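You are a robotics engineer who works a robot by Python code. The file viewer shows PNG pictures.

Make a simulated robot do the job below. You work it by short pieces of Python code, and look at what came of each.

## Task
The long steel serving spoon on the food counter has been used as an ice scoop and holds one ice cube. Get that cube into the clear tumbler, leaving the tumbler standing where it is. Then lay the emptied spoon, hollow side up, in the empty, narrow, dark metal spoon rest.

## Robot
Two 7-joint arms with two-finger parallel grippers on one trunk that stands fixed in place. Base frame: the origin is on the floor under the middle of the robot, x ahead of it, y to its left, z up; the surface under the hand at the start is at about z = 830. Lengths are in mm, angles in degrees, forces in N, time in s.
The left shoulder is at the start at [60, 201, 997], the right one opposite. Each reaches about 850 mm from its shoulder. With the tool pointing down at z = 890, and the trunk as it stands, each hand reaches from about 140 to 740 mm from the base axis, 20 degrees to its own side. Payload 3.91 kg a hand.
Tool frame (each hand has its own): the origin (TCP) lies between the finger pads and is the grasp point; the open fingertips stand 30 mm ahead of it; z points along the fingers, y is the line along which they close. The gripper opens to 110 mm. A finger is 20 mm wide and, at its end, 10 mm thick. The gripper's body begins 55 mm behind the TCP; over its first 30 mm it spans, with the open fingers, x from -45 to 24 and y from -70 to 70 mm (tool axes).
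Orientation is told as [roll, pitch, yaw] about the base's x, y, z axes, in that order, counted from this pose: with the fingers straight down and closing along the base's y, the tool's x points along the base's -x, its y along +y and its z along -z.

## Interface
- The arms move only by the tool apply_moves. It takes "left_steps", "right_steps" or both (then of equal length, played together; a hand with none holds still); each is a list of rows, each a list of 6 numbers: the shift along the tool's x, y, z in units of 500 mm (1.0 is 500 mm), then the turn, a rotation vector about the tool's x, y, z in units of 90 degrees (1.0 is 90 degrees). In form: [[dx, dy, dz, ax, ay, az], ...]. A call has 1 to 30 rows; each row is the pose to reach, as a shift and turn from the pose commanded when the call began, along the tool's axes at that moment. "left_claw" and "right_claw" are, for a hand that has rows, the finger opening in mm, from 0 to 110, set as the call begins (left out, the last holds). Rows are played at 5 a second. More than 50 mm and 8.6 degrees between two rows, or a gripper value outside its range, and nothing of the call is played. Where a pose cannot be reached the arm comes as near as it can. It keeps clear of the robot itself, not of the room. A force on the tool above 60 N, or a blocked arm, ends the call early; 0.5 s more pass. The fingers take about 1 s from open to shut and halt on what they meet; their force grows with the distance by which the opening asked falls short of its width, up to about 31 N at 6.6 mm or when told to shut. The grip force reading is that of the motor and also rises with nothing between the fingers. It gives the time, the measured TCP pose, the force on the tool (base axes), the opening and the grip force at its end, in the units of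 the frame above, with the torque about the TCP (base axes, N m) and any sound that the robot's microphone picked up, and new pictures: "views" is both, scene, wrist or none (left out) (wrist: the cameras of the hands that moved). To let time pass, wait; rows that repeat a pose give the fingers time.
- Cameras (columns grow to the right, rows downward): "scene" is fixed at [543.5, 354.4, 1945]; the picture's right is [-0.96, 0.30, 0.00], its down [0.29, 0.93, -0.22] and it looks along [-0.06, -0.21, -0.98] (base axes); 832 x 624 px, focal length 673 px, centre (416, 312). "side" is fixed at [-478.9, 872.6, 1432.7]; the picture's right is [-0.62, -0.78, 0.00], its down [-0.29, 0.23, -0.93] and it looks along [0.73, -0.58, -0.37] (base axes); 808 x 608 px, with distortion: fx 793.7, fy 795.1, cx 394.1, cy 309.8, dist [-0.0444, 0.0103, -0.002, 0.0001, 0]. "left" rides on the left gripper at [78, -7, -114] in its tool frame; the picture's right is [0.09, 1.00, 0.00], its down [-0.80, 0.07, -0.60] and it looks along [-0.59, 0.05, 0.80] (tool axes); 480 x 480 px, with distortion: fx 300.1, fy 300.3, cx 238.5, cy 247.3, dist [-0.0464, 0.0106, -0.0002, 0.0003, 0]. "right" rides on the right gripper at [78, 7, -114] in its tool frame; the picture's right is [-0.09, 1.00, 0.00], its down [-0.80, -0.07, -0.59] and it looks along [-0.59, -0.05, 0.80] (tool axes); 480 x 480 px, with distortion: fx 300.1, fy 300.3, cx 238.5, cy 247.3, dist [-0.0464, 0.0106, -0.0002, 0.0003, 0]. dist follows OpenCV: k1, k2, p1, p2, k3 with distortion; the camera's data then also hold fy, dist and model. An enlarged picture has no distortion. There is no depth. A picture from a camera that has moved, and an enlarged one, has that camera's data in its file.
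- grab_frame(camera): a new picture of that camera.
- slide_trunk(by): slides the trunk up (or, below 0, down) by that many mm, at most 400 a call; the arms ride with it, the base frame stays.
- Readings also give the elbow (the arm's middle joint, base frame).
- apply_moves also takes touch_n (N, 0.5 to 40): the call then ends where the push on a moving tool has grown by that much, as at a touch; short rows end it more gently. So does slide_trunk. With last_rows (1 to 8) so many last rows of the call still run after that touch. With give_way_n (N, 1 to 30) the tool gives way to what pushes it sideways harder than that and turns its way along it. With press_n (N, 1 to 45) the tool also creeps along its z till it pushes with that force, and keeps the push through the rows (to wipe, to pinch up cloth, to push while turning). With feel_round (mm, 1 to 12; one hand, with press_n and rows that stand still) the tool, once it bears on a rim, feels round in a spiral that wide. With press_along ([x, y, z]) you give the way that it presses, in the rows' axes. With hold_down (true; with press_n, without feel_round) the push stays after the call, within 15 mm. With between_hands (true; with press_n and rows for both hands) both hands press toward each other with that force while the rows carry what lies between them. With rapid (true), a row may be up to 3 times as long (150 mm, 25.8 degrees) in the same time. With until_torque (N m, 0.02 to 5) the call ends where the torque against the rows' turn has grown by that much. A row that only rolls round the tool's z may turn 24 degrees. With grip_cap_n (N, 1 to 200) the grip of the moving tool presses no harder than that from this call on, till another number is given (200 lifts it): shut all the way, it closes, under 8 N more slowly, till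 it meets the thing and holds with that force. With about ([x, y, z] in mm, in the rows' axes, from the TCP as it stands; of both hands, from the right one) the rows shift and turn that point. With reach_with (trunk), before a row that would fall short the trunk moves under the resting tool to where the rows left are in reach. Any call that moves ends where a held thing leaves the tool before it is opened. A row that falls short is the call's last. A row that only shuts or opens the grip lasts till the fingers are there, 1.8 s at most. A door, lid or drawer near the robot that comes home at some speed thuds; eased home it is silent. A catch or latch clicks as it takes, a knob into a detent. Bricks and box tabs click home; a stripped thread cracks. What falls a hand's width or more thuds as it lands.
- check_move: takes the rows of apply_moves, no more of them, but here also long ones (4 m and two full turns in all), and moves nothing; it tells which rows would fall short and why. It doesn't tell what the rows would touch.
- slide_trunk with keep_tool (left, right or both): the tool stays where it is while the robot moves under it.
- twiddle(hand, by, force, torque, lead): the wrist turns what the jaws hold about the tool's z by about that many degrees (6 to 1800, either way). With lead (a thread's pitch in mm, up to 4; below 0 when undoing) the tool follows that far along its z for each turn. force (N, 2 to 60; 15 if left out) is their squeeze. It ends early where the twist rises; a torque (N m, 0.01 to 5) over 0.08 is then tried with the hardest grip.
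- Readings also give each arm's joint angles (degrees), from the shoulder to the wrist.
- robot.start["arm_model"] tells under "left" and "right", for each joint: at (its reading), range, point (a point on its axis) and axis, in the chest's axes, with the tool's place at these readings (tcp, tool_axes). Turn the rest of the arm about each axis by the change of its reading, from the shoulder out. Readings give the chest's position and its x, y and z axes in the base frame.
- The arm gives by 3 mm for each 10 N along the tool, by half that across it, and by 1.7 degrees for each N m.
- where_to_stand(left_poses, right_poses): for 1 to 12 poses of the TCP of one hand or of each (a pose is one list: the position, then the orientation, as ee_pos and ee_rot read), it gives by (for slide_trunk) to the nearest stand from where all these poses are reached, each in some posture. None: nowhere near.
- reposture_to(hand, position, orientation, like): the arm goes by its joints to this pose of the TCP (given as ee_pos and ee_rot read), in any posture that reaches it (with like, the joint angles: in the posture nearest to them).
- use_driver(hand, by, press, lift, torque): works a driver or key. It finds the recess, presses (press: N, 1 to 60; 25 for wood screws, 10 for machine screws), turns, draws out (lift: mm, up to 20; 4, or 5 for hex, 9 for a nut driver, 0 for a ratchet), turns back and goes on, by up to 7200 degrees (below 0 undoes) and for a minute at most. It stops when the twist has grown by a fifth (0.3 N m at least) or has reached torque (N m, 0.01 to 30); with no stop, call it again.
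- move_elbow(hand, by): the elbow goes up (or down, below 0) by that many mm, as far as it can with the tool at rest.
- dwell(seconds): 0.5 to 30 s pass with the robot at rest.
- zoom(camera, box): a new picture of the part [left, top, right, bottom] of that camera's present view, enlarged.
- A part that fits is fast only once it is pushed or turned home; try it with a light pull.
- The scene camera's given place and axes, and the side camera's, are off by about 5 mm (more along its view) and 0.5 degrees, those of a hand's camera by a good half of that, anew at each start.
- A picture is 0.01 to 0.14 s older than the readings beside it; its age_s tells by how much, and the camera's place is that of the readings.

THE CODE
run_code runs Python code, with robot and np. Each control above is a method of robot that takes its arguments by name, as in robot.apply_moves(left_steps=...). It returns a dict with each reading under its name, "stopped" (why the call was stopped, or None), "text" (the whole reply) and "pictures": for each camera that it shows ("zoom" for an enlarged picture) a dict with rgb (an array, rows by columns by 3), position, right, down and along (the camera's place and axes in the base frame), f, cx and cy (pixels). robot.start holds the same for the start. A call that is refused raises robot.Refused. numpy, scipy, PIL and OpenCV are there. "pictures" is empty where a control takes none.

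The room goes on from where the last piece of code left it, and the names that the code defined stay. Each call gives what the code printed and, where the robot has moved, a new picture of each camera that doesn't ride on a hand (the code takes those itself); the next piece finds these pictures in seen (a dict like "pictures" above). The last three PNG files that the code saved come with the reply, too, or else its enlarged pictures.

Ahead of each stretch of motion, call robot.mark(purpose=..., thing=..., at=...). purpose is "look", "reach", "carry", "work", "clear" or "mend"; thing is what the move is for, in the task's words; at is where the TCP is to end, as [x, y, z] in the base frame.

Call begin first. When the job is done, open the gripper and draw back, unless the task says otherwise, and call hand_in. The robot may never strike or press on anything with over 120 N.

Request:
begin()

```text
The code runs in /workdir/runs/start0.
time: 0.0
left_ee_pos: [434.9, 439.8, 1160.4]
left_ee_rot: [-0.1, 0.1, 0.0]
left_ft_force: [0.3, 0.1, 0.0]
left_moment: [-0.04, -0.01, -0.01]
left_width: 110.0
left_gripper_force: 0.0
left_joint angles: [6.0, 15.7, -12.6, 55.2, -16.1, 102.6, -22.4]
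left_elbow: [151.4, 322.7, 1300.1]
right_ee_pos: [374.9, 32.3, 1170.2]
right_ee_rot: [0.0, 0.1, 0.0]
right_ft_force: [0.4, 1.4, -0.1]
right_moment: [0.01, -0.01, -0.02]
right_width: 110.0
right_gripper_force: 0.1
right_joint angles: [-43.5, 27.9, 7.4, 66.2, -16.4, 101.4, 49.4]
right_elbow: [173.1, -201.8, 1317.1]
trunk travel left (down, up): [-441.0, 149.0]
chest position: [1.6, 2.1, 998.0]
chest axes: [[1.0, 0.0, -0.0016], [0.0, 1.0, -0.001], [0.0016, 0.001, 1.0]]
at 0 s; pictures: scene, side
```

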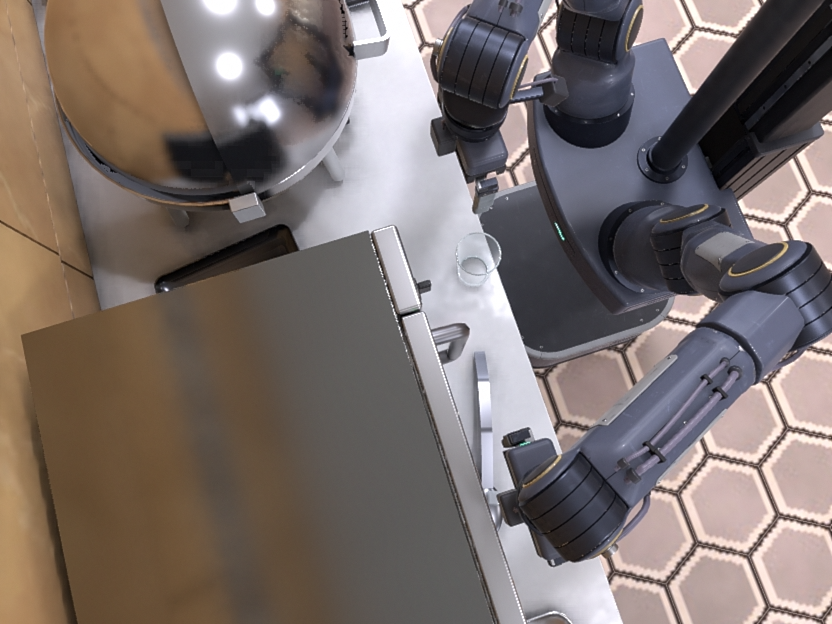

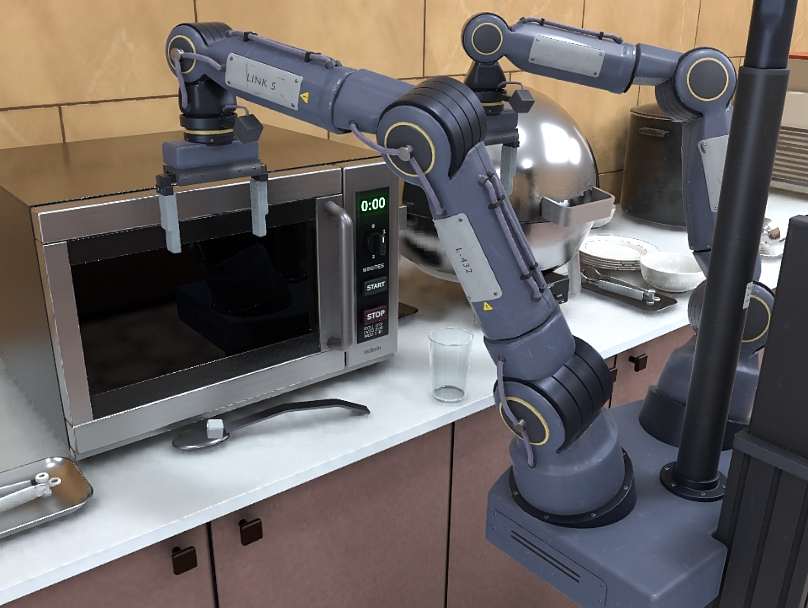

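```python
from PIL import Image
import json
print(robot.start.keys())
print(robot.start['arm_model'])
def save(p,name): Image.fromarray(p['rgb']).save(name)
def info(p): return {k:(np.round(v,4).tolist() if k not in('rgb','model') else None) for k,v in p.items()}
for k,p in robot.start['pictures'].items(): print(k,info(p))
r=robot.grab_frame(camera='left'); L0=r['pictures']['left']; save(L0,'L0.png'); print(info(L0))
r=robot.grab_frame(camera='right'); R0=r['pictures']['right']; save(R0,'R0.png'); print(info(R0))
r=robot.zoom(camera='side',box=[160,330,400,510]); Z1=r['pictures']['zoom']; save(Z1,'Z1.png'); print(info(Z1),Z1['rgb'].shape)
```

```text
dict_keys(['stopped', 'text', 'time', 'left_ee_pos', 'left_ee_rot', 'left_ft_force', 'left_moment', 'left_width', 'left_gripper_force', 'left_joint angles', 'left_elbow', 'right_ee_pos', 'right_ee_rot', 'right_ft_force', 'right_moment', 'right_width', 'right_gripper_force', 'right_joint angles', 'right_elbow', 'trunk travel left (down, up)', 'chest position', 'chest axes', 'pictures', 'arm_model'])
{'left': {'at': [5.98, 15.7, -12.56, 55.21, -16.06, 102.56, -22.37], 'range': [[-129.0, 129.0], [-84.0, 118.0], [-147.0, 147.0], [2.0, 152.0], [-164.0, 164.0], [-115.0, 115.0], [-172.0, 172.0]], 'point': [[58.7, 145.4, -150.7], [58.4, 200.4, 0.5], [85.6, 236.5, 91.3], [148.9, 320.7, 303.2], [239.0, 357.7, 325.1], [430.3, 436.5, 371.8], [430.5, 436.5, 301.8]], 'axis': [[-0.0015, 0.342, 0.9397], [-0.1036, 0.9346, -0.3403], [-0.2677, -0.3557, -0.8955], [-0.3094, 0.9119, -0.2697], [-0.9021, -0.3712, -0.22], [-0.3805, 0.9248, 0.0001], [-0.0023, -0.0011, 1.0]], 'slides': [False, False, False, False, False, False, False], 'tcp': [430.8, 436.7, 166.8], 'tool_axes': [[-1.0, 0.0, -0.0023], [0.0, 1.0, 0.0011], [0.0023, 0.0011, -1.0]]}, 'right':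 {'at': [-43.5, 27.94, 7.35, 66.25, -16.38, 101.38, 49.42], 'range': [[-129.0, 129.0], [-84.0, 118.0], [-147.0, 147.0], [2.0, 152.0], [-164.0, 164.0], [-115.0, 115.0], [-172.0, 172.0]], 'point': [[58.7, -147.0, -151.0], [58.4, -202.4, 0.1], [92.7, -202.5, 95.5], [172.8, -202.7, 318.2], [236.4, -128.4, 338.1], [371.7, 29.5, 380.4], [371.9, 29.6, 310.4]], 'axis': [[0.0015, 0.3438, -0.939], [-0.6888, 0.6811, 0.2483], [0.3384, -0.0008, 0.941], [-0.7652, 0.5818, 0.2757], [0.6376, 0.7441, 0.1994], [-0.7593, 0.6508, -0.0006], [0.0018, 0.0012, -1.0]], 'slides': [False, False, False, False, False, False, False], 'tcp': [372.1, 29.7, 175.4], 'tool_axes': [[-1.0, 0.0003, -0.0018], [0.0003, 1.0, 0.0012], [0.0018, 0.0012, -1.0]]}}
scene {'position': [543.5, 354.4, 1945.0], 'right': [-0.9552, 0.2959, 0.0], 'down': [0.2889, 0.9327, -0.216], 'along': [-0.0639, -0.2063, -0.9764], 'f': 672.9, 'cx': 416.0, 'cy': 312.0, 'age_s': 0.07, 'rgb': None}
right {'position': [298.0, 38.9, 1284.5], 'right': [0.0877, 0.9961, -0.0019], 'down': [0.8025, -0.0695, 0.5926], 'along': [0.5902, -0.0535, -0.8056], 'f': 300.1, 'cx': 238.5, 'cy': 247.3, 'fy': 300.3, 'dist': [-0.0464, 0.0106, -0.0002, 0.0003, 0.0], 'model': None, 'age_s': 0.019, 'rgb': None}
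left {'position': [355.5, 432.6, 1274.5], 'right': [-0.0897, 0.9959, -0.0007], 'down': [0.8017, 0.0726, 0.5933], 'along': [0.591, 0.0527, -0.805], 'f': 300.1, 'cx': 238.5, 'cy': 247.3, 'fy': 300.3, 'dist': [-0.0464, 0.0106, -0.0002, 0.0003, 0.0], 'model': None, 'age_s': 0.043, 'rgb': None}
side {'position': [-478.9, 872.6, 1432.7], 'right': [-0.6223, -0.7828, 0.0], 'down': [-0.2872, 0.2283, -0.9303], 'along': [0.7282, -0.5789, -0.3669], 'f': 793.7, 'cx': 394.1, 'cy': 309.8, 'fy': 795.1, 'dist': [-0.0444, 0.0103, -0.002, 0.0001, 0.0], 'model': None, 'age_s': 0.093, 'rgb': None}
{'position': [355.5, 432.6, 1274.5], 'right': [-0.0897, 0.9959, -0.0007], 'down': [0.8017, 0.0726, 0.5933], 'along': [0.591, 0.0527, -0.805], 'f': 300.1, 'cx': 238.5, 'cy': 247.3, 'fy': 300.3, 'dist': [-0.0464, 0.0106, -0.0002, 0.0003, 0.0], 'model': None, 'age_s': 0.043, 'rgb': None}
{'position': [298.0, 38.9, 1284.5], 'right': [0.0877, 0.9961, -0.0019], 'down': [0.8025, -0.0695, 0.5926], 'along': [0.5902, -0.0535, -0.8056], 'f': 300.1, 'cx': 238.5, 'cy': 247.3, 'fy': 300.3, 'dist': [-0.0464, 0.0106, -0.0002, 0.0003, 0.0], 'model': None, 'age_s': 0.019, 'rgb': None}
{'position': [-478.9, 872.6, 1432.7], 'right': [-0.6223, -0.7828, 0.0], 'down': [-0.2872, 0.2283, -0.9303], 'along': [0.7282, -0.5789, -0.3669], 'f': 2651.7, 'cx': 788.2, 'cy': -65.9, 'age_s': 0.093, 'rgb': None} (609, 808, 3)
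at 0 s; pictures: L0.png, R0.png, Z1.png
```

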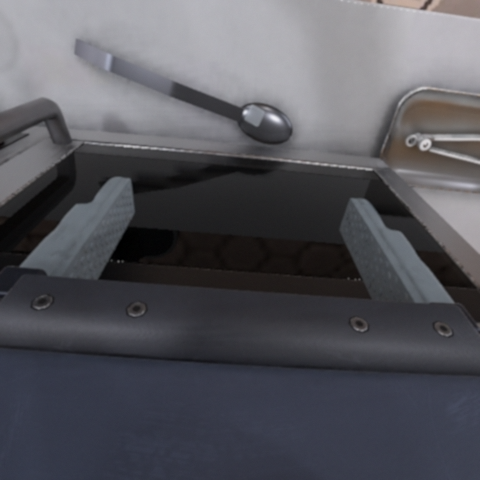

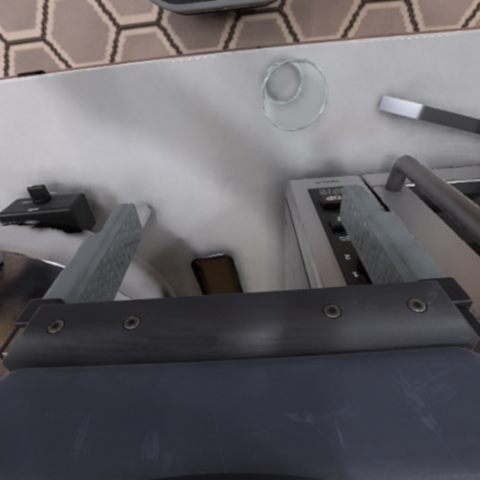

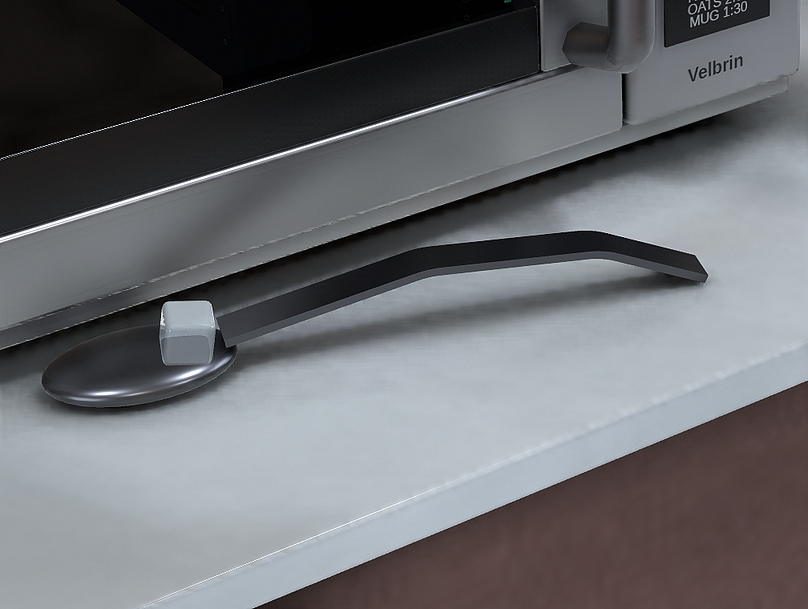

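```python
def zoom(cam,box,name):
    p=robot.zoom(camera=cam,box=box)['pictures']['zoom']; save(p,name+'.png'); print(name,info(p),p['rgb'].shape); return p
Z2=zoom('scene',[380,340,620,540],'Z2')
Z3=zoom('scene',[130,170,350,335],'Z3')
Z4=zoom('left',[60,10,310,170],'Z4')
```

```text
Z2 {'position': [543.5, 354.4, 1945.0], 'right': [-0.9552, 0.2959, 0.0], 'down': [0.2889, 0.9327, -0.216], 'along': [-0.0639, -0.2063, -0.9764], 'f': 2099.4, 'cx': 153.9, 'cy': -87.4, 'age_s': 0.07, 'rgb': None} (624, 832, 3)
Z3 {'position': [543.5, 354.4, 1945.0], 'right': [-0.9552, 0.2959, 0.0], 'down': [0.2889, 0.9327, -0.216], 'along': [-0.0639, -0.2063, -0.9764], 'f': 2544.8, 'cx': 1081.6, 'cy': 537.0, 'age_s': 0.07, 'rgb': None} (624, 832, 3)
Z4 {'position': [355.5, 432.6, 1274.5], 'right': [-0.0897, 0.9959, -0.0007], 'down': [0.8017, 0.0726, 0.5933], 'along': [0.591, 0.0527, -0.805], 'f': 556.2, 'cx': 343.7, 'cy': 482.3, 'age_s': 0.043, 'rgb': None} (480, 480, 3)
at 0 s; pictures: Z2.png, Z3.png, Z4.png
```

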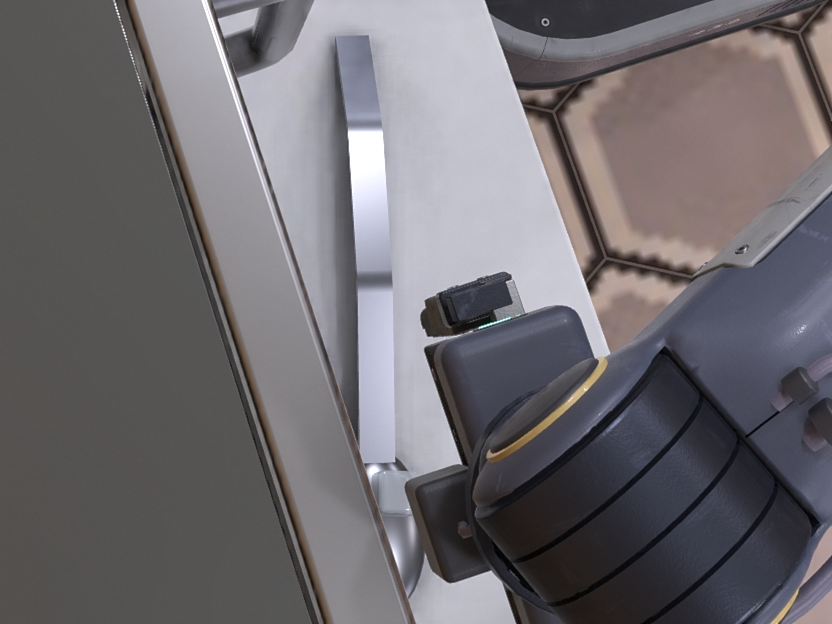

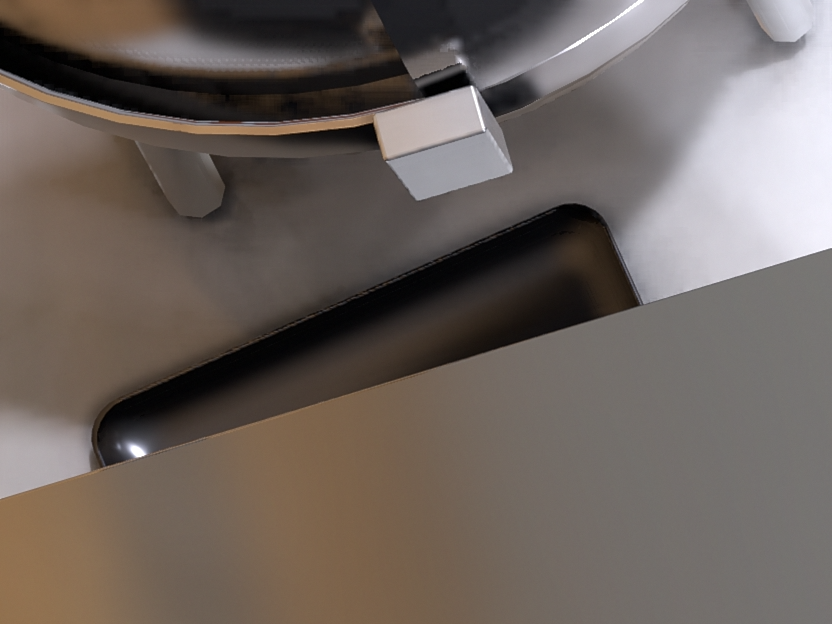

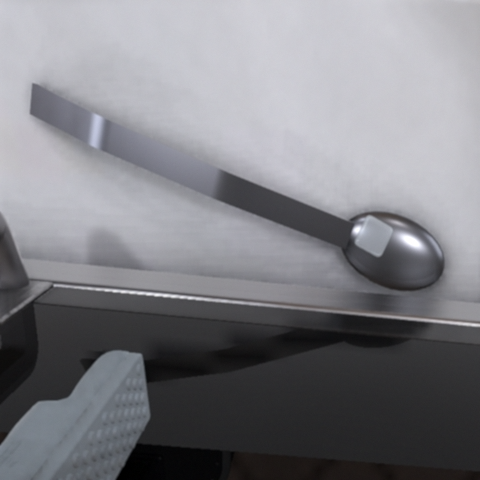

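```python
Z5=zoom('scene',[410,210,550,315],'Z5')
Z6=zoom('side',[370,290,530,410],'Z6')
Z7=zoom('right',[160,20,460,320],'Z7')
```

```text
Z5 {'position': [543.5, 354.4, 1945.0], 'right': [-0.9552, 0.2959, 0.0], 'down': [0.2889, 0.9327, -0.216], 'along': [-0.0639, -0.2063, -0.9764], 'f': 3998.9, 'cx': 35.7, 'cy': 606.2, 'age_s': 0.07, 'rgb': None} (624, 832, 3)
Z6 {'position': [-478.9, 872.6, 1432.7], 'right': [-0.6223, -0.7828, 0.0], 'down': [-0.2872, 0.2283, -0.9303], 'along': [0.7282, -0.5789, -0.3669], 'f': 3999.9, 'cx': 121.5, 'cy': 101.5, 'age_s': 0.093, 'rgb': None} (609, 808, 3)
Z7 {'position': [298.0, 38.9, 1284.5], 'right': [0.0877, 0.9961, -0.0019], 'down': [0.8025, -0.0695, 0.5926], 'along': [0.5902, -0.0535, -0.8056], 'f': 462.7, 'cx': 124.3, 'cy': 364.8, 'age_s': 0.019, 'rgb': None} (480, 480, 3)
at 0 s; pictures: Z5.png, Z6.png, Z7.png
```

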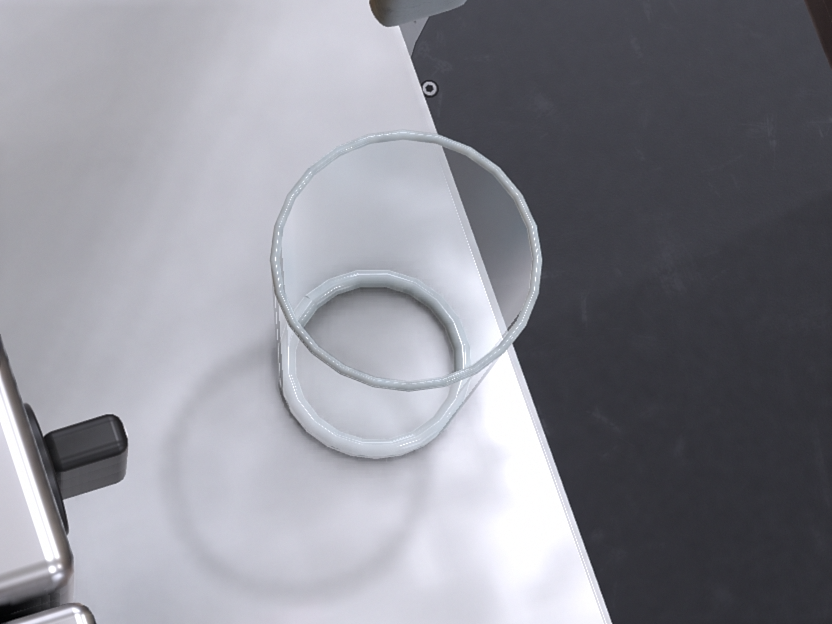

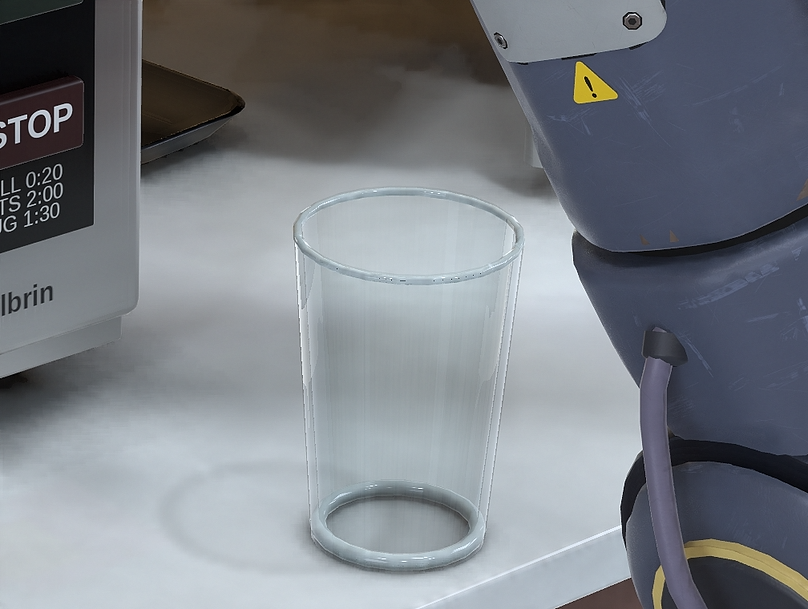

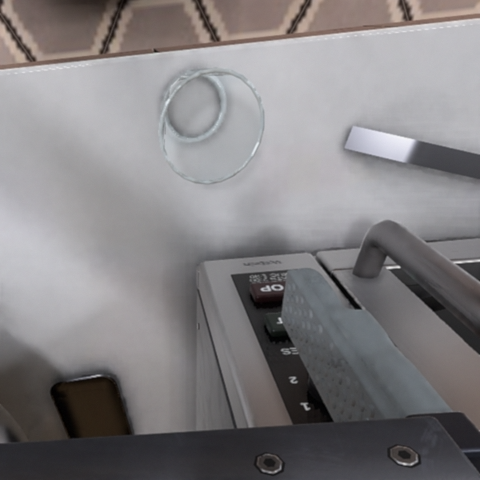

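```python
Z8=zoom('side',[150,390,280,480],'Z8')
Z9=zoom('left',[225,85,305,165],'Z9')
Z10=zoom('side',[540,190,808,390],'Z10')
```

```text
Z8 {'position': [-478.9, 872.6, 1432.7], 'right': [-0.6223, -0.7828, 0.0], 'down': [-0.2872, 0.2283, -0.9303], 'along': [0.7282, -0.5789, -0.3669], 'f': 4878.0, 'cx': 1510.7, 'cy': -468.5, 'age_s': 0.093, 'rgb': None} (609, 808, 3)
Z9 {'position': [355.5, 432.6, 1274.5], 'right': [-0.0897, 0.9959, -0.0007], 'down': [0.8017, 0.0726, 0.5933], 'along': [0.591, 0.0527, -0.805], 'f': 1755.0, 'cx': 82.6, 'cy': 962.5, 'age_s': 0.043, 'rgb': None} (480, 480, 3)
Z10 {'position': [-478.9, 872.6, 1432.7], 'right': [-0.6223, -0.7828, 0.0], 'down': [-0.2872, 0.2283, -0.9303], 'along': [0.7282, -0.5789, -0.3669], 'f': 2349.3, 'cx': -432.5, 'cy': 362.2, 'age_s': 0.093, 'rgb': None} (609, 808, 3)
at 0 s; pictures: Z8.png, Z9.png, Z10.png
```

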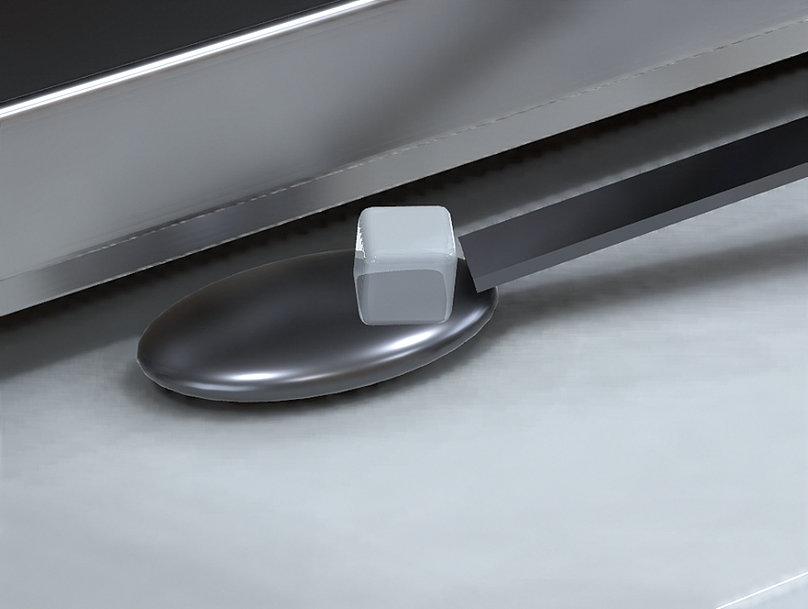

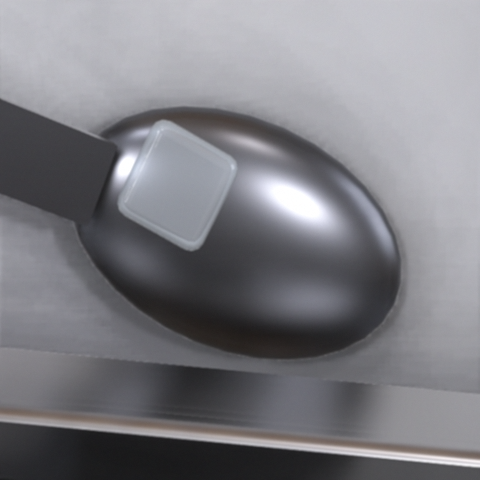

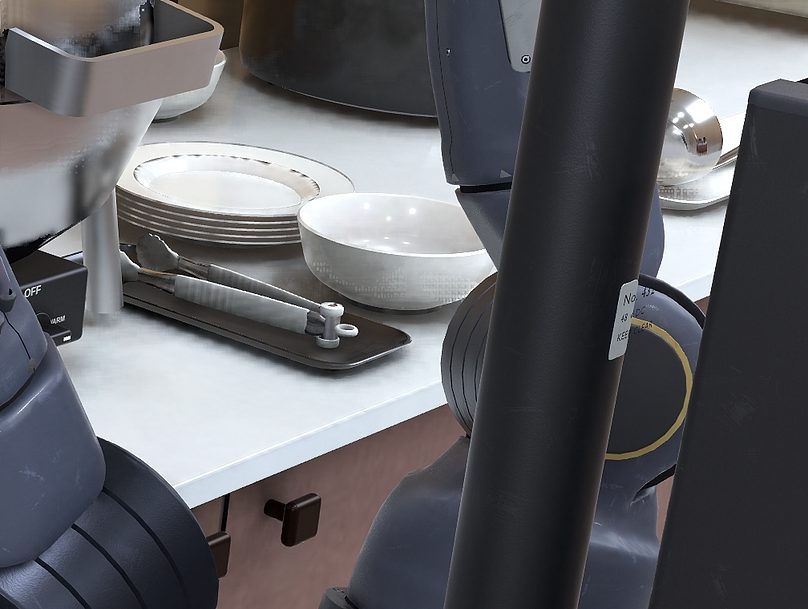

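```python
import cv2
from scipy.spatial.transform import Rotation as Rot, Slerp
np.set_printoptions(precision=1,suppress=True,linewidth=160)
S0=robot.start['pictures']['scene']; D0=robot.start['pictures']['side']
def ray(p,u,v):
    if p.get('dist') is not None:
        K=np.array([[p['f'],0,p['cx']],[0,p.get('fy',p['f']),p['cy']],[0,0,1.]])
        x,y=cv2.undistortPoints(np.array([[[u,v]]],float),K,np.array(p['dist'],float))[0,0]
    else: x=(u-p['cx'])/p['f']; y=(v-p['cy'])/p['f']
    d=np.array(p['along'])+x*np.array(p['right'])+y*np.array(p['down'])
    return np.array(p['position'],float),d/np.linalg.norm(d)
def proj(p,X):
    X=np.atleast_2d(np.array(X,float))-np.array(p['position'])
    c=np.stack([X@np.array(p['right']),X@np.array(p['down']),X@np.array(p['along'])],1)
    K=np.array([[p['f'],0,p['cx']],[0,p.get('fy',p['f']),p['cy']],[0,0,1.]])
    d=np.array(p['dist'],float) if p.get('dist') is not None else np.zeros(5)
    return cv2.projectPoints(c,np.zeros(3),np.zeros(3),K,d)[0][:,0]
def atz(p,u,v,z):
    o,d=ray(p,u,v); return o+d*(z-o[2])/d[2]
def tri(*obs):
    A=np.zeros((3,3));b=np.zeros(3);rs=[]
    for p,u,v in obs:
        o,d=ray(p,u,v);M=np.eye(3)-np.outer(d,d);A+=M;b+=M@o;rs.append((o,M))
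    X=np.linalg.solve(A,b)
    return X,np.array([np.linalg.norm(M@(X-o)) for o,M in rs])
print('tail near', tri((Z1,708,275),(Z2,369,36),(Z4,33,83),(Z7,353,126)))
print('tail far', tri((Z1,695,255),(Z2,335,37),(Z4,30,113),(Z7,345,148)))
print('k1 near', tri((Z1,605,251),(Z2,382,126),(Z4,106,117),(Z7,417,139)))
print('k1 far', tri((Z1,593,230),(Z2,348,127),(Z4,96,148),(Z7,408,163)))
print('k2 near', tri((Z1,433,268),(Z2,392,279),(Z4,224,170)))
print('k2 far', tri((Z1,422,247),(Z2,357,280),(Z4,215,198)))
print('neck near', tri((Z1,224,338),(Z2,394,462),(Z4,354,222)))
print('neck far', tri((Z1,216,317),(Z2,361,463),(Z4,344,248)))
print('cube top', tri((Z8,405,230),(Z9,178,186)))
print('tip', tri((Z8,142,362),(Z9,398,290)))
print('tumbler rim', tri((Z5,406,260),(Z6,408,235),(Z7,212,126)))
print('tumbler base', tri((Z5,376,364),(Z6,398,526),(Z7,195,108)))
for z in (830,840,850):
  print(z,'rest', [atz(Z3,*uv,z) for uv in [(590,207),(640,303),(560,206),(110,405),(93,440),(104,466)]])
  print(z,'restR', [atz(Z7,*uv,z) for uv in [(52,385),(115,376),(70,437),(132,433)]])
print('rest corner',tri((Z3,592,208),(Z6,243,100),(Z7,53,385)))
print('mw top corner',tri((S0,398,225),(D0,398,160)))
print('mw bottom', atz(Z6,135,308,850),atz(Z7,198,263,850),tri((Z6,135,308),(Z7,198,263)))
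```

```text
tail near (array([383.2, 228.6, 839. ]), array([4.6, 9.7, 8. , 2.7]))
tail far (array([400.1, 223.8, 840.7]), array([4.3, 9.5, 8. , 2.7]))
k1 near (array([395. , 277.4, 860.4]), array([5.4, 9.3, 9.6, 2.5]))
k1 far (array([412.2, 271.9, 863.6]), array([4.8, 8.3, 7.4, 2.1]))
k2 near (array([415. , 354. , 871.5]), array([ 4.8, 10.2,  7.2]))
k2 far (array([431.9, 348.7, 872.9]), array([5.2, 9.6, 6.6]))
neck near (array([440.9, 441. , 857. ]), array([ 6. , 11.1,  6.6]))
neck far (array([457.6, 436. , 858.1]), array([ 6. , 10.7,  5.9]))
cube top (array([442.4, 461.3, 875.9]), array([0.9, 0.9]))
tip (array([465.9, 517.1, 850.9]), array([1., 1.]))
tumbler rim (array([358.5,  88.7, 939.6]), array([6.7, 4.1, 3.4]))
tumbler base (array([359.1,  89. , 838.6]), array([7.6, 4.4, 3.9]))
830 rest [array([641.3, -97.5, 830. ]), array([631.3, -45.9, 830. ]), array([ 654.4, -102.1,  830. ]), array([873.7, -70.3, 830. ]), array([884.6, -56.5, 830. ]), array([882.5, -43.2, 830. ])]
830 restR [array([654.6, -84.8, 830. ]), array([647.2,  -4.3, 830. ]), array([747.5, -76.6, 830. ]), array([747.2,   9.1, 830. ])]
840 rest [array([640.4, -93.5, 840. ]), array([630.5, -42.3, 840. ]), array([653.4, -98. , 840. ]), array([870.7, -66.5, 840. ]), array([881.5, -52.8, 840. ]), array([879.4, -39.6, 840. ])]
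840 restR [array([646.7, -82.1, 840. ]), array([639.5,  -3.3, 840. ]), array([737.7, -74.1, 840. ]), array([737.3,   9.7, 840. ])]
850 rest [array([639.5, -89.4, 850. ]), array([629.7, -38.7, 850. ]), array([652.4, -93.9, 850. ]), array([867.7, -62.7, 850. ]), array([878.5, -49.1, 850. ]), array([876.4, -36. , 850. ])]
850 restR [array([638.9, -79.4, 850. ]), array([631.8,  -2.4, 850. ]), array([727.8, -71.6, 850. ]), array([727.5,  10.4, 850. ])]
rest corner (array([638.5, -80.6, 854.5]), array([5.8, 2.9, 4. ]))
mw top corner (array([ 485.9,   93.4, 1196.2]), array([3.7, 3.7]))
mw bottom [520.   72.5 850. ] [496.4  94.8 850. ] (array([490.8,  93.9, 865.6]), array([1.7, 1.7]))
at 0 s; pictures: none, as the robot has not moved
```

```python
def crop(p,box,s,name,gamma=1.0):
    im=Image.fromarray(p['rgb']).crop(box); im=im.resize((int(im.width*s),int(im.height*s)),Image.BICUBIC)
    a=(255*(np.array(im)/255.)**gamma).astype(np.uint8); Image.fromarray(a).save(name+'.png')
crop(Z8,(120,180,540,430),2.4,'c1',0.7)
Z11=zoom('scene',[460,475,540,535],'Z11')
Z12=zoom('side',[120,90,330,265],'Z12')
```

```text
Z11 {'position': [543.5, 354.4, 1945.0], 'right': [-0.9552, 0.2959, 0.0], 'down': [0.2889, 0.9327, -0.216], 'along': [-0.0639, -0.2063, -0.9764], 'f': 6998.1, 'cx': -457.6, 'cy': -1695.2, 'age_s': 0.07, 'rgb': None} (624, 832, 3)
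Z12 {'position': [-478.9, 872.6, 1432.7], 'right': [-0.6223, -0.7828, 0.0], 'down': [-0.2872, 0.2283, -0.9303], 'along': [0.7282, -0.5789, -0.3669], 'f': 2746.9, 'cx': 992.8, 'cy': 763.9, 'age_s': 0.093, 'rgb': None} (609, 808, 3)
at 0 s; pictures: c1.png, Z11.png, Z12.png
```

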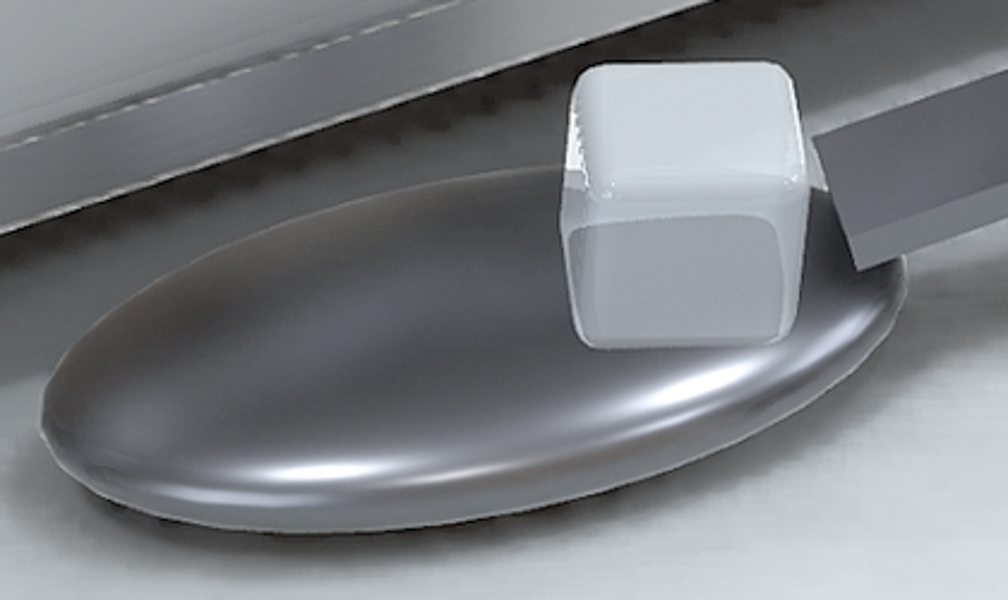

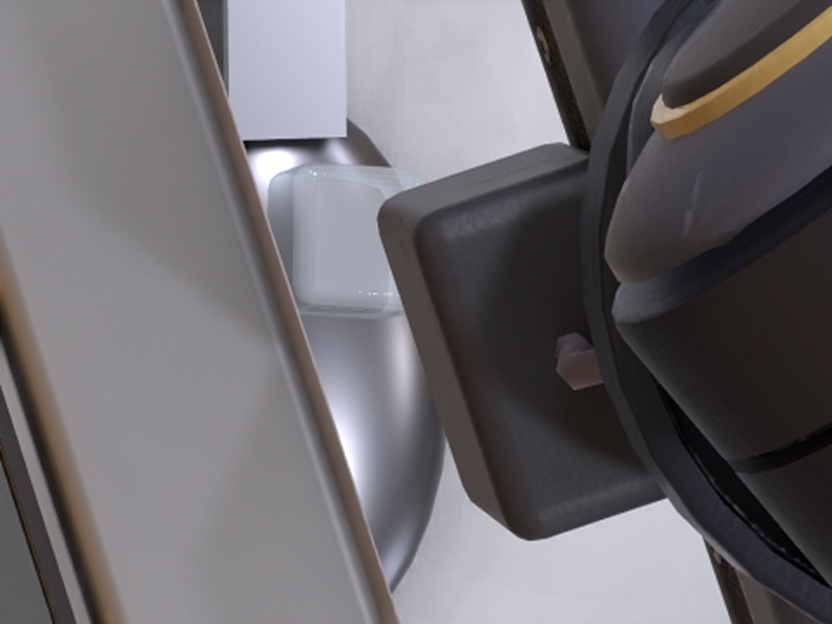

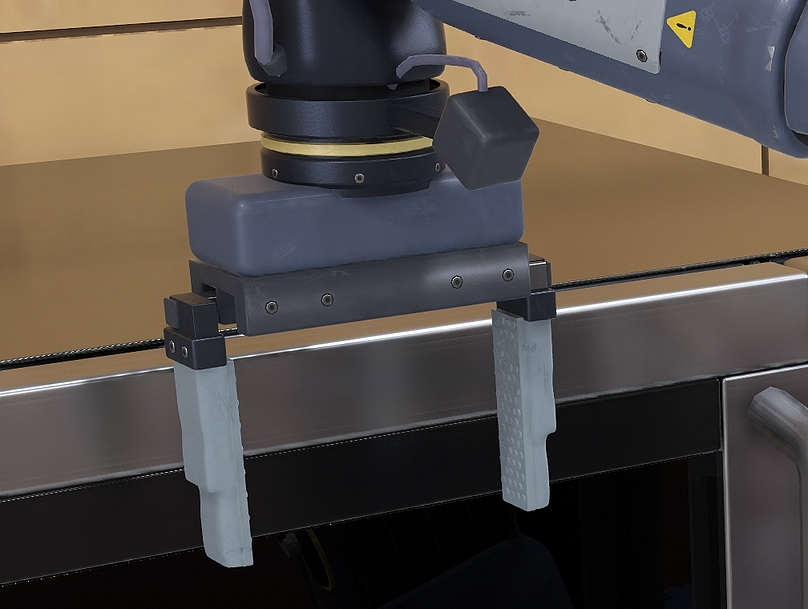

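```python
Z13=zoom('side',[255,360,385,450],'Z13')
Z14=zoom('left',[65,10,185,130],'Z14')
Z15=zoom('right',[365,60,475,170],'Z15')
```

```text
Z13 {'position': [-478.9, 872.6, 1432.7], 'right': [-0.6223, -0.7828, 0.0], 'down': [-0.2872, 0.2283, -0.9303], 'along': [0.7282, -0.5789, -0.3669], 'f': 4915.8, 'cx': 864.3, 'cy': -286.1, 'age_s': 0.093, 'rgb': None} (609, 808, 3)
Z14 {'position': [355.5, 432.6, 1274.5], 'right': [-0.0897, 0.9959, -0.0007], 'down': [0.8017, 0.0726, 0.5933], 'along': [0.591, 0.0527, -0.805], 'f': 1125.6, 'cx': 679.0, 'cy': 923.1, 'age_s': 0.043, 'rgb': None} (480, 480, 3)
Z15 {'position': [298.0, 38.9, 1284.5], 'right': [0.0877, 0.9961, -0.0019], 'down': [0.8025, -0.0695, 0.5926], 'along': [0.5902, -0.0535, -0.8056], 'f': 1223.5, 'cx': -521.1, 'cy': 795.3, 'age_s': 0.019, 'rgb': None} (480, 480, 3)
at 0 s; pictures: Z13.png, Z14.png, Z15.png
```

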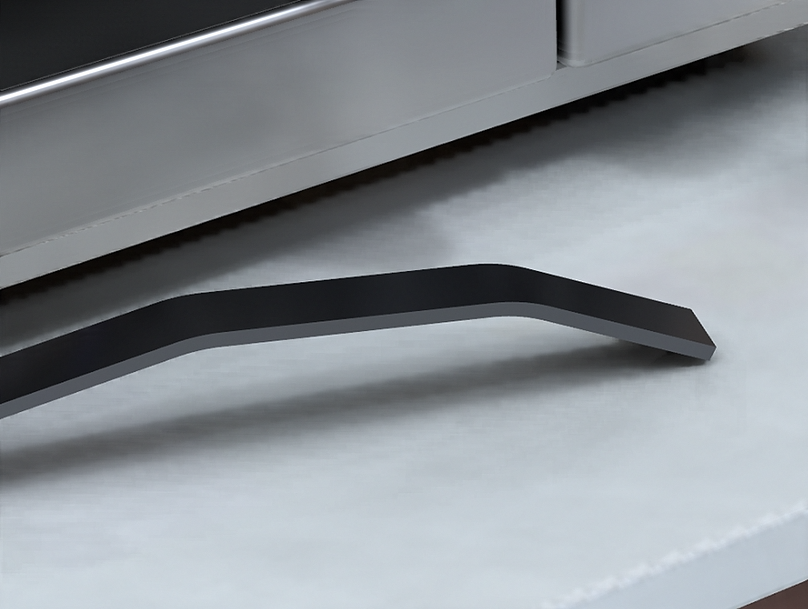

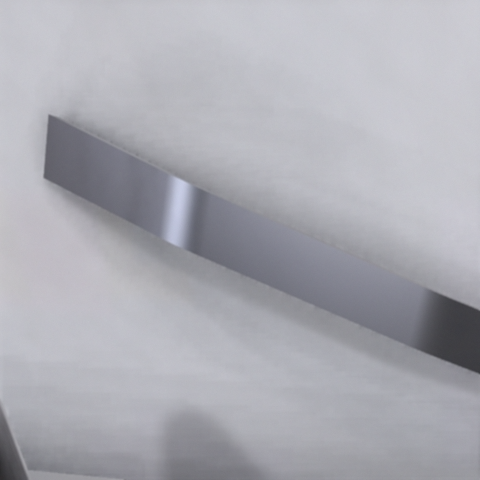

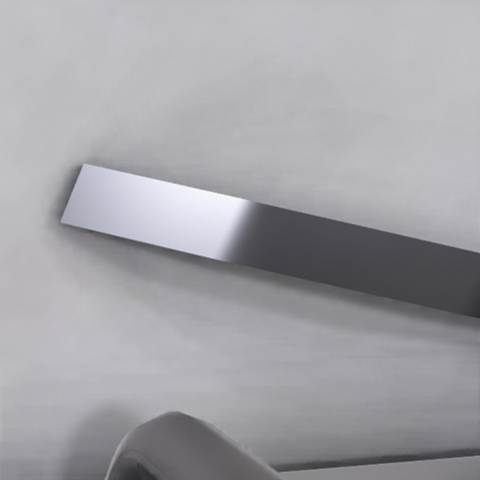

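```python
Z16=zoom('side',[230,140,550,380],'Z16')
Z17=zoom('scene',[330,215,540,372],'Z17')
Z18=zoom('right',[170,220,260,310],'Z18')
```

```text
Z16 {'position': [-478.9, 872.6, 1432.7], 'right': [-0.6223, -0.7828, 0.0], 'down': [-0.2872, 0.2283, -0.9303], 'along': [0.7282, -0.5789, -0.3669], 'f': 1997.9, 'cx': 414.3, 'cy': 429.7, 'age_s': 0.093, 'rgb': None} (609, 808, 3)
Z17 {'position': [543.5, 354.4, 1945.0], 'right': [-0.9552, 0.2959, 0.0], 'down': [0.2889, 0.9327, -0.216], 'along': [-0.0639, -0.2063, -0.9764], 'f': 2665.9, 'cx': 340.7, 'cy': 385.3, 'age_s': 0.07, 'rgb': None} (624, 832, 3)
Z18 {'position': [298.0, 38.9, 1284.5], 'right': [0.0877, 0.9961, -0.0019], 'down': [0.8025, -0.0695, 0.5926], 'along': [0.5902, -0.0535, -0.8056], 'f': 1594.9, 'cx': 365.6, 'cy': 145.2, 'age_s': 0.019, 'rgb': None} (480, 480, 3)
at 0 s; pictures: Z16.png, Z17.png, Z18.png
```

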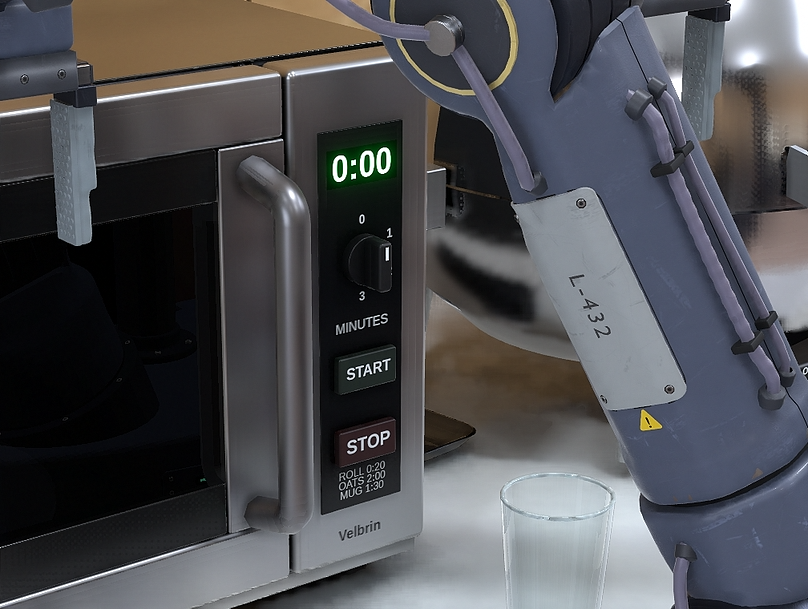

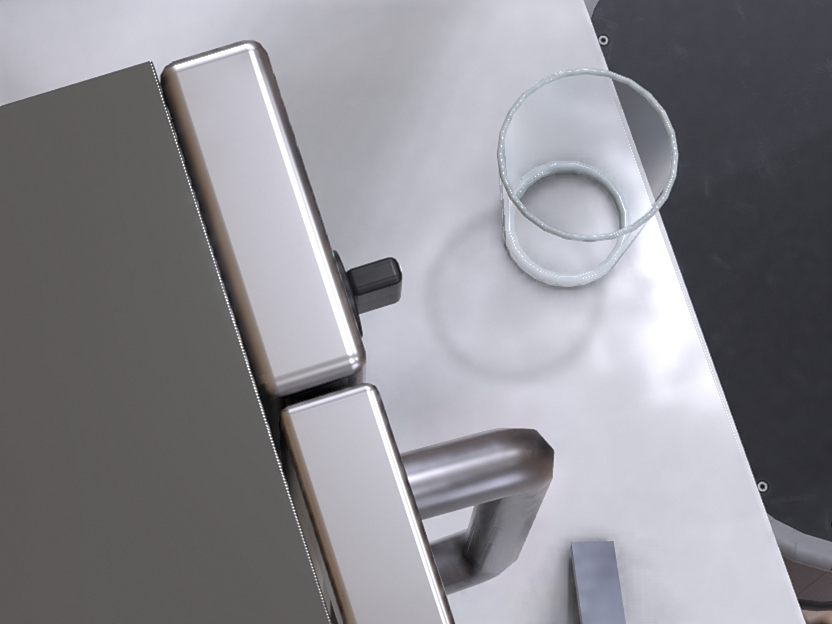

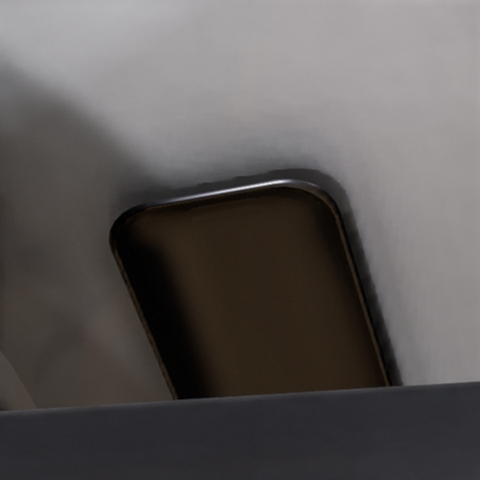

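```python
from scipy.optimize import least_squares
R_DOWN=np.diag([-1.,1,-1])
def rotm(rpy): return Rot.from_euler('xyz',rpy,degrees=True).as_matrix()@R_DOWN
def rpy(R): return Rot.from_matrix(R@R_DOWN.T).as_euler('xyz',degrees=True)
st=robot.start
PL=np.array(st['left_ee_pos']);RL=rotm(st['left_ee_rot']);PR=np.array(st['right_ee_pos']);RR=rotm(st['right_ee_rot'])
def camid(p):
    P=np.array(p['position'])
    return int(np.argmin([np.linalg.norm(P-np.array(q['position'])) for q in (S0,D0,L0,R0)]))
def adj(p,c):
    q=dict(p);M=np.stack([p['right'],p['down'],p['along']],1).astype(float)
    M2=M@Rot.from_rotvec(np.radians(c[3:])).as_matrix()
    q['position']=np.array(p['position'])+M@c[:3];q['right'],q['down'],q['along']=M2.T;return q
pts={
'tailN':[(Z13,716,346),(Z17,613,541),(Z14,49,114),(Z15,84,164)],
'tailF':[(Z13,692,309),(Z17,571,543),(Z14,44,178),(Z15,61,222)],
'neckN':[(Z8,474,278),(Z11,346,137),(Z9,119,143)],
'neckF':[(Z8,458,237),(Z11,229,139),(Z9,91,224)],
'rim':[(Z5,406.5,260.5),(Z6,408.5,235.5),(Z7,212,126)],
'base':[(Z5,376,364),(Z6,398,526),(Z7,195,108)],
'cube':[(Z8,405,230),(Z9,178,186),(Z11,360,236)],
'doorgap':[(Z13,560,62),(Z7,316,256)],
'velbrin':[(Z1,716,69),(Z7,261,263)],
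}
known=[(PL+RL@[9,60,30],Z12,237,566),(PL+RL@[9,-60,30],Z12,540,510),(PR+RR@[9,60,30],Z16,705,139),
(PL+RL@[9,-55,30],L0,130,179),(PL+RL@[-9,-55,30],L0,135,216),(PL+RL@[9,55,30],L0,351,199),(PL+RL@[-9,55,30],L0,339,229),
(PR+RR@[9,-55,30],R0,134,204),(PR+RR@[9,55,30],R0,343,186),(PR+RR@[-9,55,30],R0,340,219)]
for X,p,u,v in known: print(proj(p,X),u,v)
names=list(pts)
def res(x):
    C=x[:24].reshape(4,6);X=x[24:].reshape(-1,3);r=[]
    for n,Xi in zip(names,X):
        for p,u,v in pts[n]:
            o,d=ray(adj(p,C[camid(p)]),u,v);r+=list(np.cross(d,Xi-o)/(0.5 if n[:4] in('tail','neck') else 1.2))
    for Xi,p,u,v in known:
        o,d=ray(adj(p,C[camid(p)]),u,v);r+=list(np.cross(d,Xi-o)/1.0)
    for i in range(4): r+=list(C[i]/(np.array([4,4,7,.4,.4,.4]) if i<2 else np.array([2,2,3,.25,.25,.25])))
    r+=[(X[0,2]-833.2)/2,(X[0,2]-X[1,2])/0.3,(X[5,2]-X[0,2])/1.]
    return np.array(r)
x0=np.r_[np.zeros(24),np.concatenate([tri(*pts[n])[0] for n in names])]
s=least_squares(res,x0);C=s.x[:24].reshape(4,6);print(np.round(C,2).tolist(),s.cost)
A=lambda p: adj(p,C[camid(p)])
def T(*obs): return tri(*[(A(p),u,v) for p,u,v in obs])
for n in names: print(n,T(*pts[n]))
print('k1N',T((Z13,520,302),(Z2,382,126),(Z14,186,180)))
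print('k1F',T((Z13,500,264),(Z2,348,127),(Z14,176,246)))
print('k2N',T((Z13,200,336),(Z2,392,279),(Z14,432,291)))
print('k2F',T((Z13,182,296),(Z2,357,280),(Z14,417,349)))
```

```text
[[237.1 586.5]] 237 566
[[531.4 526.3]] 540 510
[[559.2 176.8]] 705 139
[[135.  184.8]] 130 179
[[138.6 214.7]] 135 216
[[341.7 201.6]] 351 199
[[332.7 229.5]] 339 229
[[135.5 197.2]] 134 204
[[344.  180.5]] 343 186
[[340.2 211. ]] 340 219
[[0.94, 9.03, 47.43, -1.42, -0.27, -0.66], [-10.67, -41.49, 113.26, -2.38, -1.22, -2.28], [-3.63, -4.7, 17.88, -1.58, 0.95, -0.95], [-1.99, -6.51, 5.42, -1.84, 2.24, 2.11]] 1287.0495590960431
tailN (array([400.8, 248.1, 847.4]), array([2.5, 0.9, 1.3, 0.7]))
tailF (array([417.2, 243.7, 847.9]), array([2.2, 0.5, 1.6, 0.6]))
neckN (array([452.1, 447.6, 859.8]), array([1.8, 0.8, 1. ]))
neckF (array([468.5, 443.4, 860. ]), array([1.8, 0.4, 1.3]))
rim (array([377.7, 115. , 934.6]), array([ 0.5, 11.5, 11.1]))
base (array([378.6, 116.8, 842.1]), array([0.5, 7. , 6.9]))
cube (array([455.7, 460.1, 874.2]), array([1.3, 0.9, 0.5]))
doorgap (array([507.8, 224.7, 866.9]), array([1.7, 1.7]))
velbrin (array([507.7, 170.8, 876.1]), array([2., 2.]))
k1N (array([410.5, 294.6, 870.1]), array([2.4, 0.8, 2.1]))
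k1F (array([426.9, 289.7, 870.4]), array([2.1, 0.1, 2.1]))
k2N (array([429.2, 365.2, 875.6]), array([1.4, 0.2, 1.6]))
k2F (array([445.4, 360.6, 876. ]), array([1.3, 0.5, 1.8]))
at 0 s; pictures: none, as the robot has not moved
```

```python
print(proj(Z16,PR+RR@[9,-60,30]))
known[2]=(PR+RR@[9,-60,30],Z16,705,139)
def res(x):
    C=x[:24].reshape(4,6);X=x[24:].reshape(-1,3);r=[]
    for n,Xi in zip(names,X):
        for p,u,v in pts[n]:
            o,d=ray(adj(p,C[camid(p)]),u,v);r+=list(np.cross(d,Xi-o)/(0.5 if n[:4] in('tail','neck') else 1.2))
    for Xi,p,u,v in known:
        o,d=ray(adj(p,C[camid(p)]),u,v);r+=list(np.cross(d,Xi-o)/(1.5 if camid(p)==1 else 2.5))
    for i in range(4): r+=list(C[i]/(np.array([4,4,7,.4,.4,.4]) if i<2 else np.array([2,2,3,.25,.25,.25])))
    r+=[(X[0,2]-833.2)/3,(X[0,2]-X[1,2])/0.3,(X[5,2]-X[0,2])/1.]
    return np.array(r)
s=least_squares(res,x0);C=s.x[:24].reshape(4,6);print(np.round(C,2).tolist(),s.cost)
for X,p,u,v in known: print(proj(A(p),X),u,v)
for n in names: print(n,T(*pts[n]))
print('k1N',T((Z13,520,302),(Z2,382,126),(Z14,186,180)))
print('k1F',T((Z13,500,264),(Z2,348,127),(Z14,176,246)))
print('k2N',T((Z13,200,336),(Z2,392,279),(Z14,432,291)))
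print('k2F',T((Z13,182,296),(Z2,357,280),(Z14,417,349)))
```

```text
[[702.  146.9]]
[[0.33, 2.93, -8.12, -0.54, 0.11, 0.41], [-0.02, 1.12, -0.85, -0.24, -0.03, -0.44], [-1.04, 0.1, 5.14, -0.1, -0.04, -0.18], [0.46, -1.97, -0.91, 0.19, 0.12, 0.05]] 13.936447803832879
[[240.4 566.3]] 237 566
[[534.8 508.6]] 540 510
[[705.1 139. ]] 705 139
[[133.9 181.6]] 130 179
[[137.6 212.6]] 135 216
[[347.5 199.7]] 351 199
[[337.7 228.5]] 339 229
[[134.5 202.3]] 134 204
[[341.7 185.7]] 343 186
[[338.1 215.7]] 340 219
tailN (array([383.2, 233.1, 834.1]), array([0.2, 0.1, 0.2, 0.2]))
tailF (array([400.4, 228.3, 835.4]), array([0.2, 0.3, 0.1, 0.1]))
neckN (array([443.2, 446.5, 848.6]), array([0.1, 0.1, 0.1]))
neckF (array([460.5, 441.6, 849.9]), array([0. , 0.2, 0.2]))
rim (array([356.3,  94.5, 932.9]), array([0.5, 0.4, 0.7]))
base (array([356.9,  95. , 831.8]), array([0.3, 0.5, 0.7]))
cube (array([447.6, 459.8, 864.1]), array([0.6, 0.3, 0.3]))
doorgap (array([488.2, 206.9, 864.5]), array([0.5, 0.5]))
velbrin (array([485.3, 151.8, 878.1]), array([0.4, 0.4]))
k1N (array([395.1, 282.9, 858.2]), array([0.6, 0.3, 0.8]))
k1F (array([412.4, 277.6, 859.5]), array([0.3, 0.8, 0.9]))
k2N (array([416.9, 358.7, 865. ]), array([1. , 0.5, 1.3]))
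k2F (array([434. , 353.5, 866.5]), array([0.7, 0.7, 1.4]))
at 0 s; pictures: none, as the robot has not moved
```

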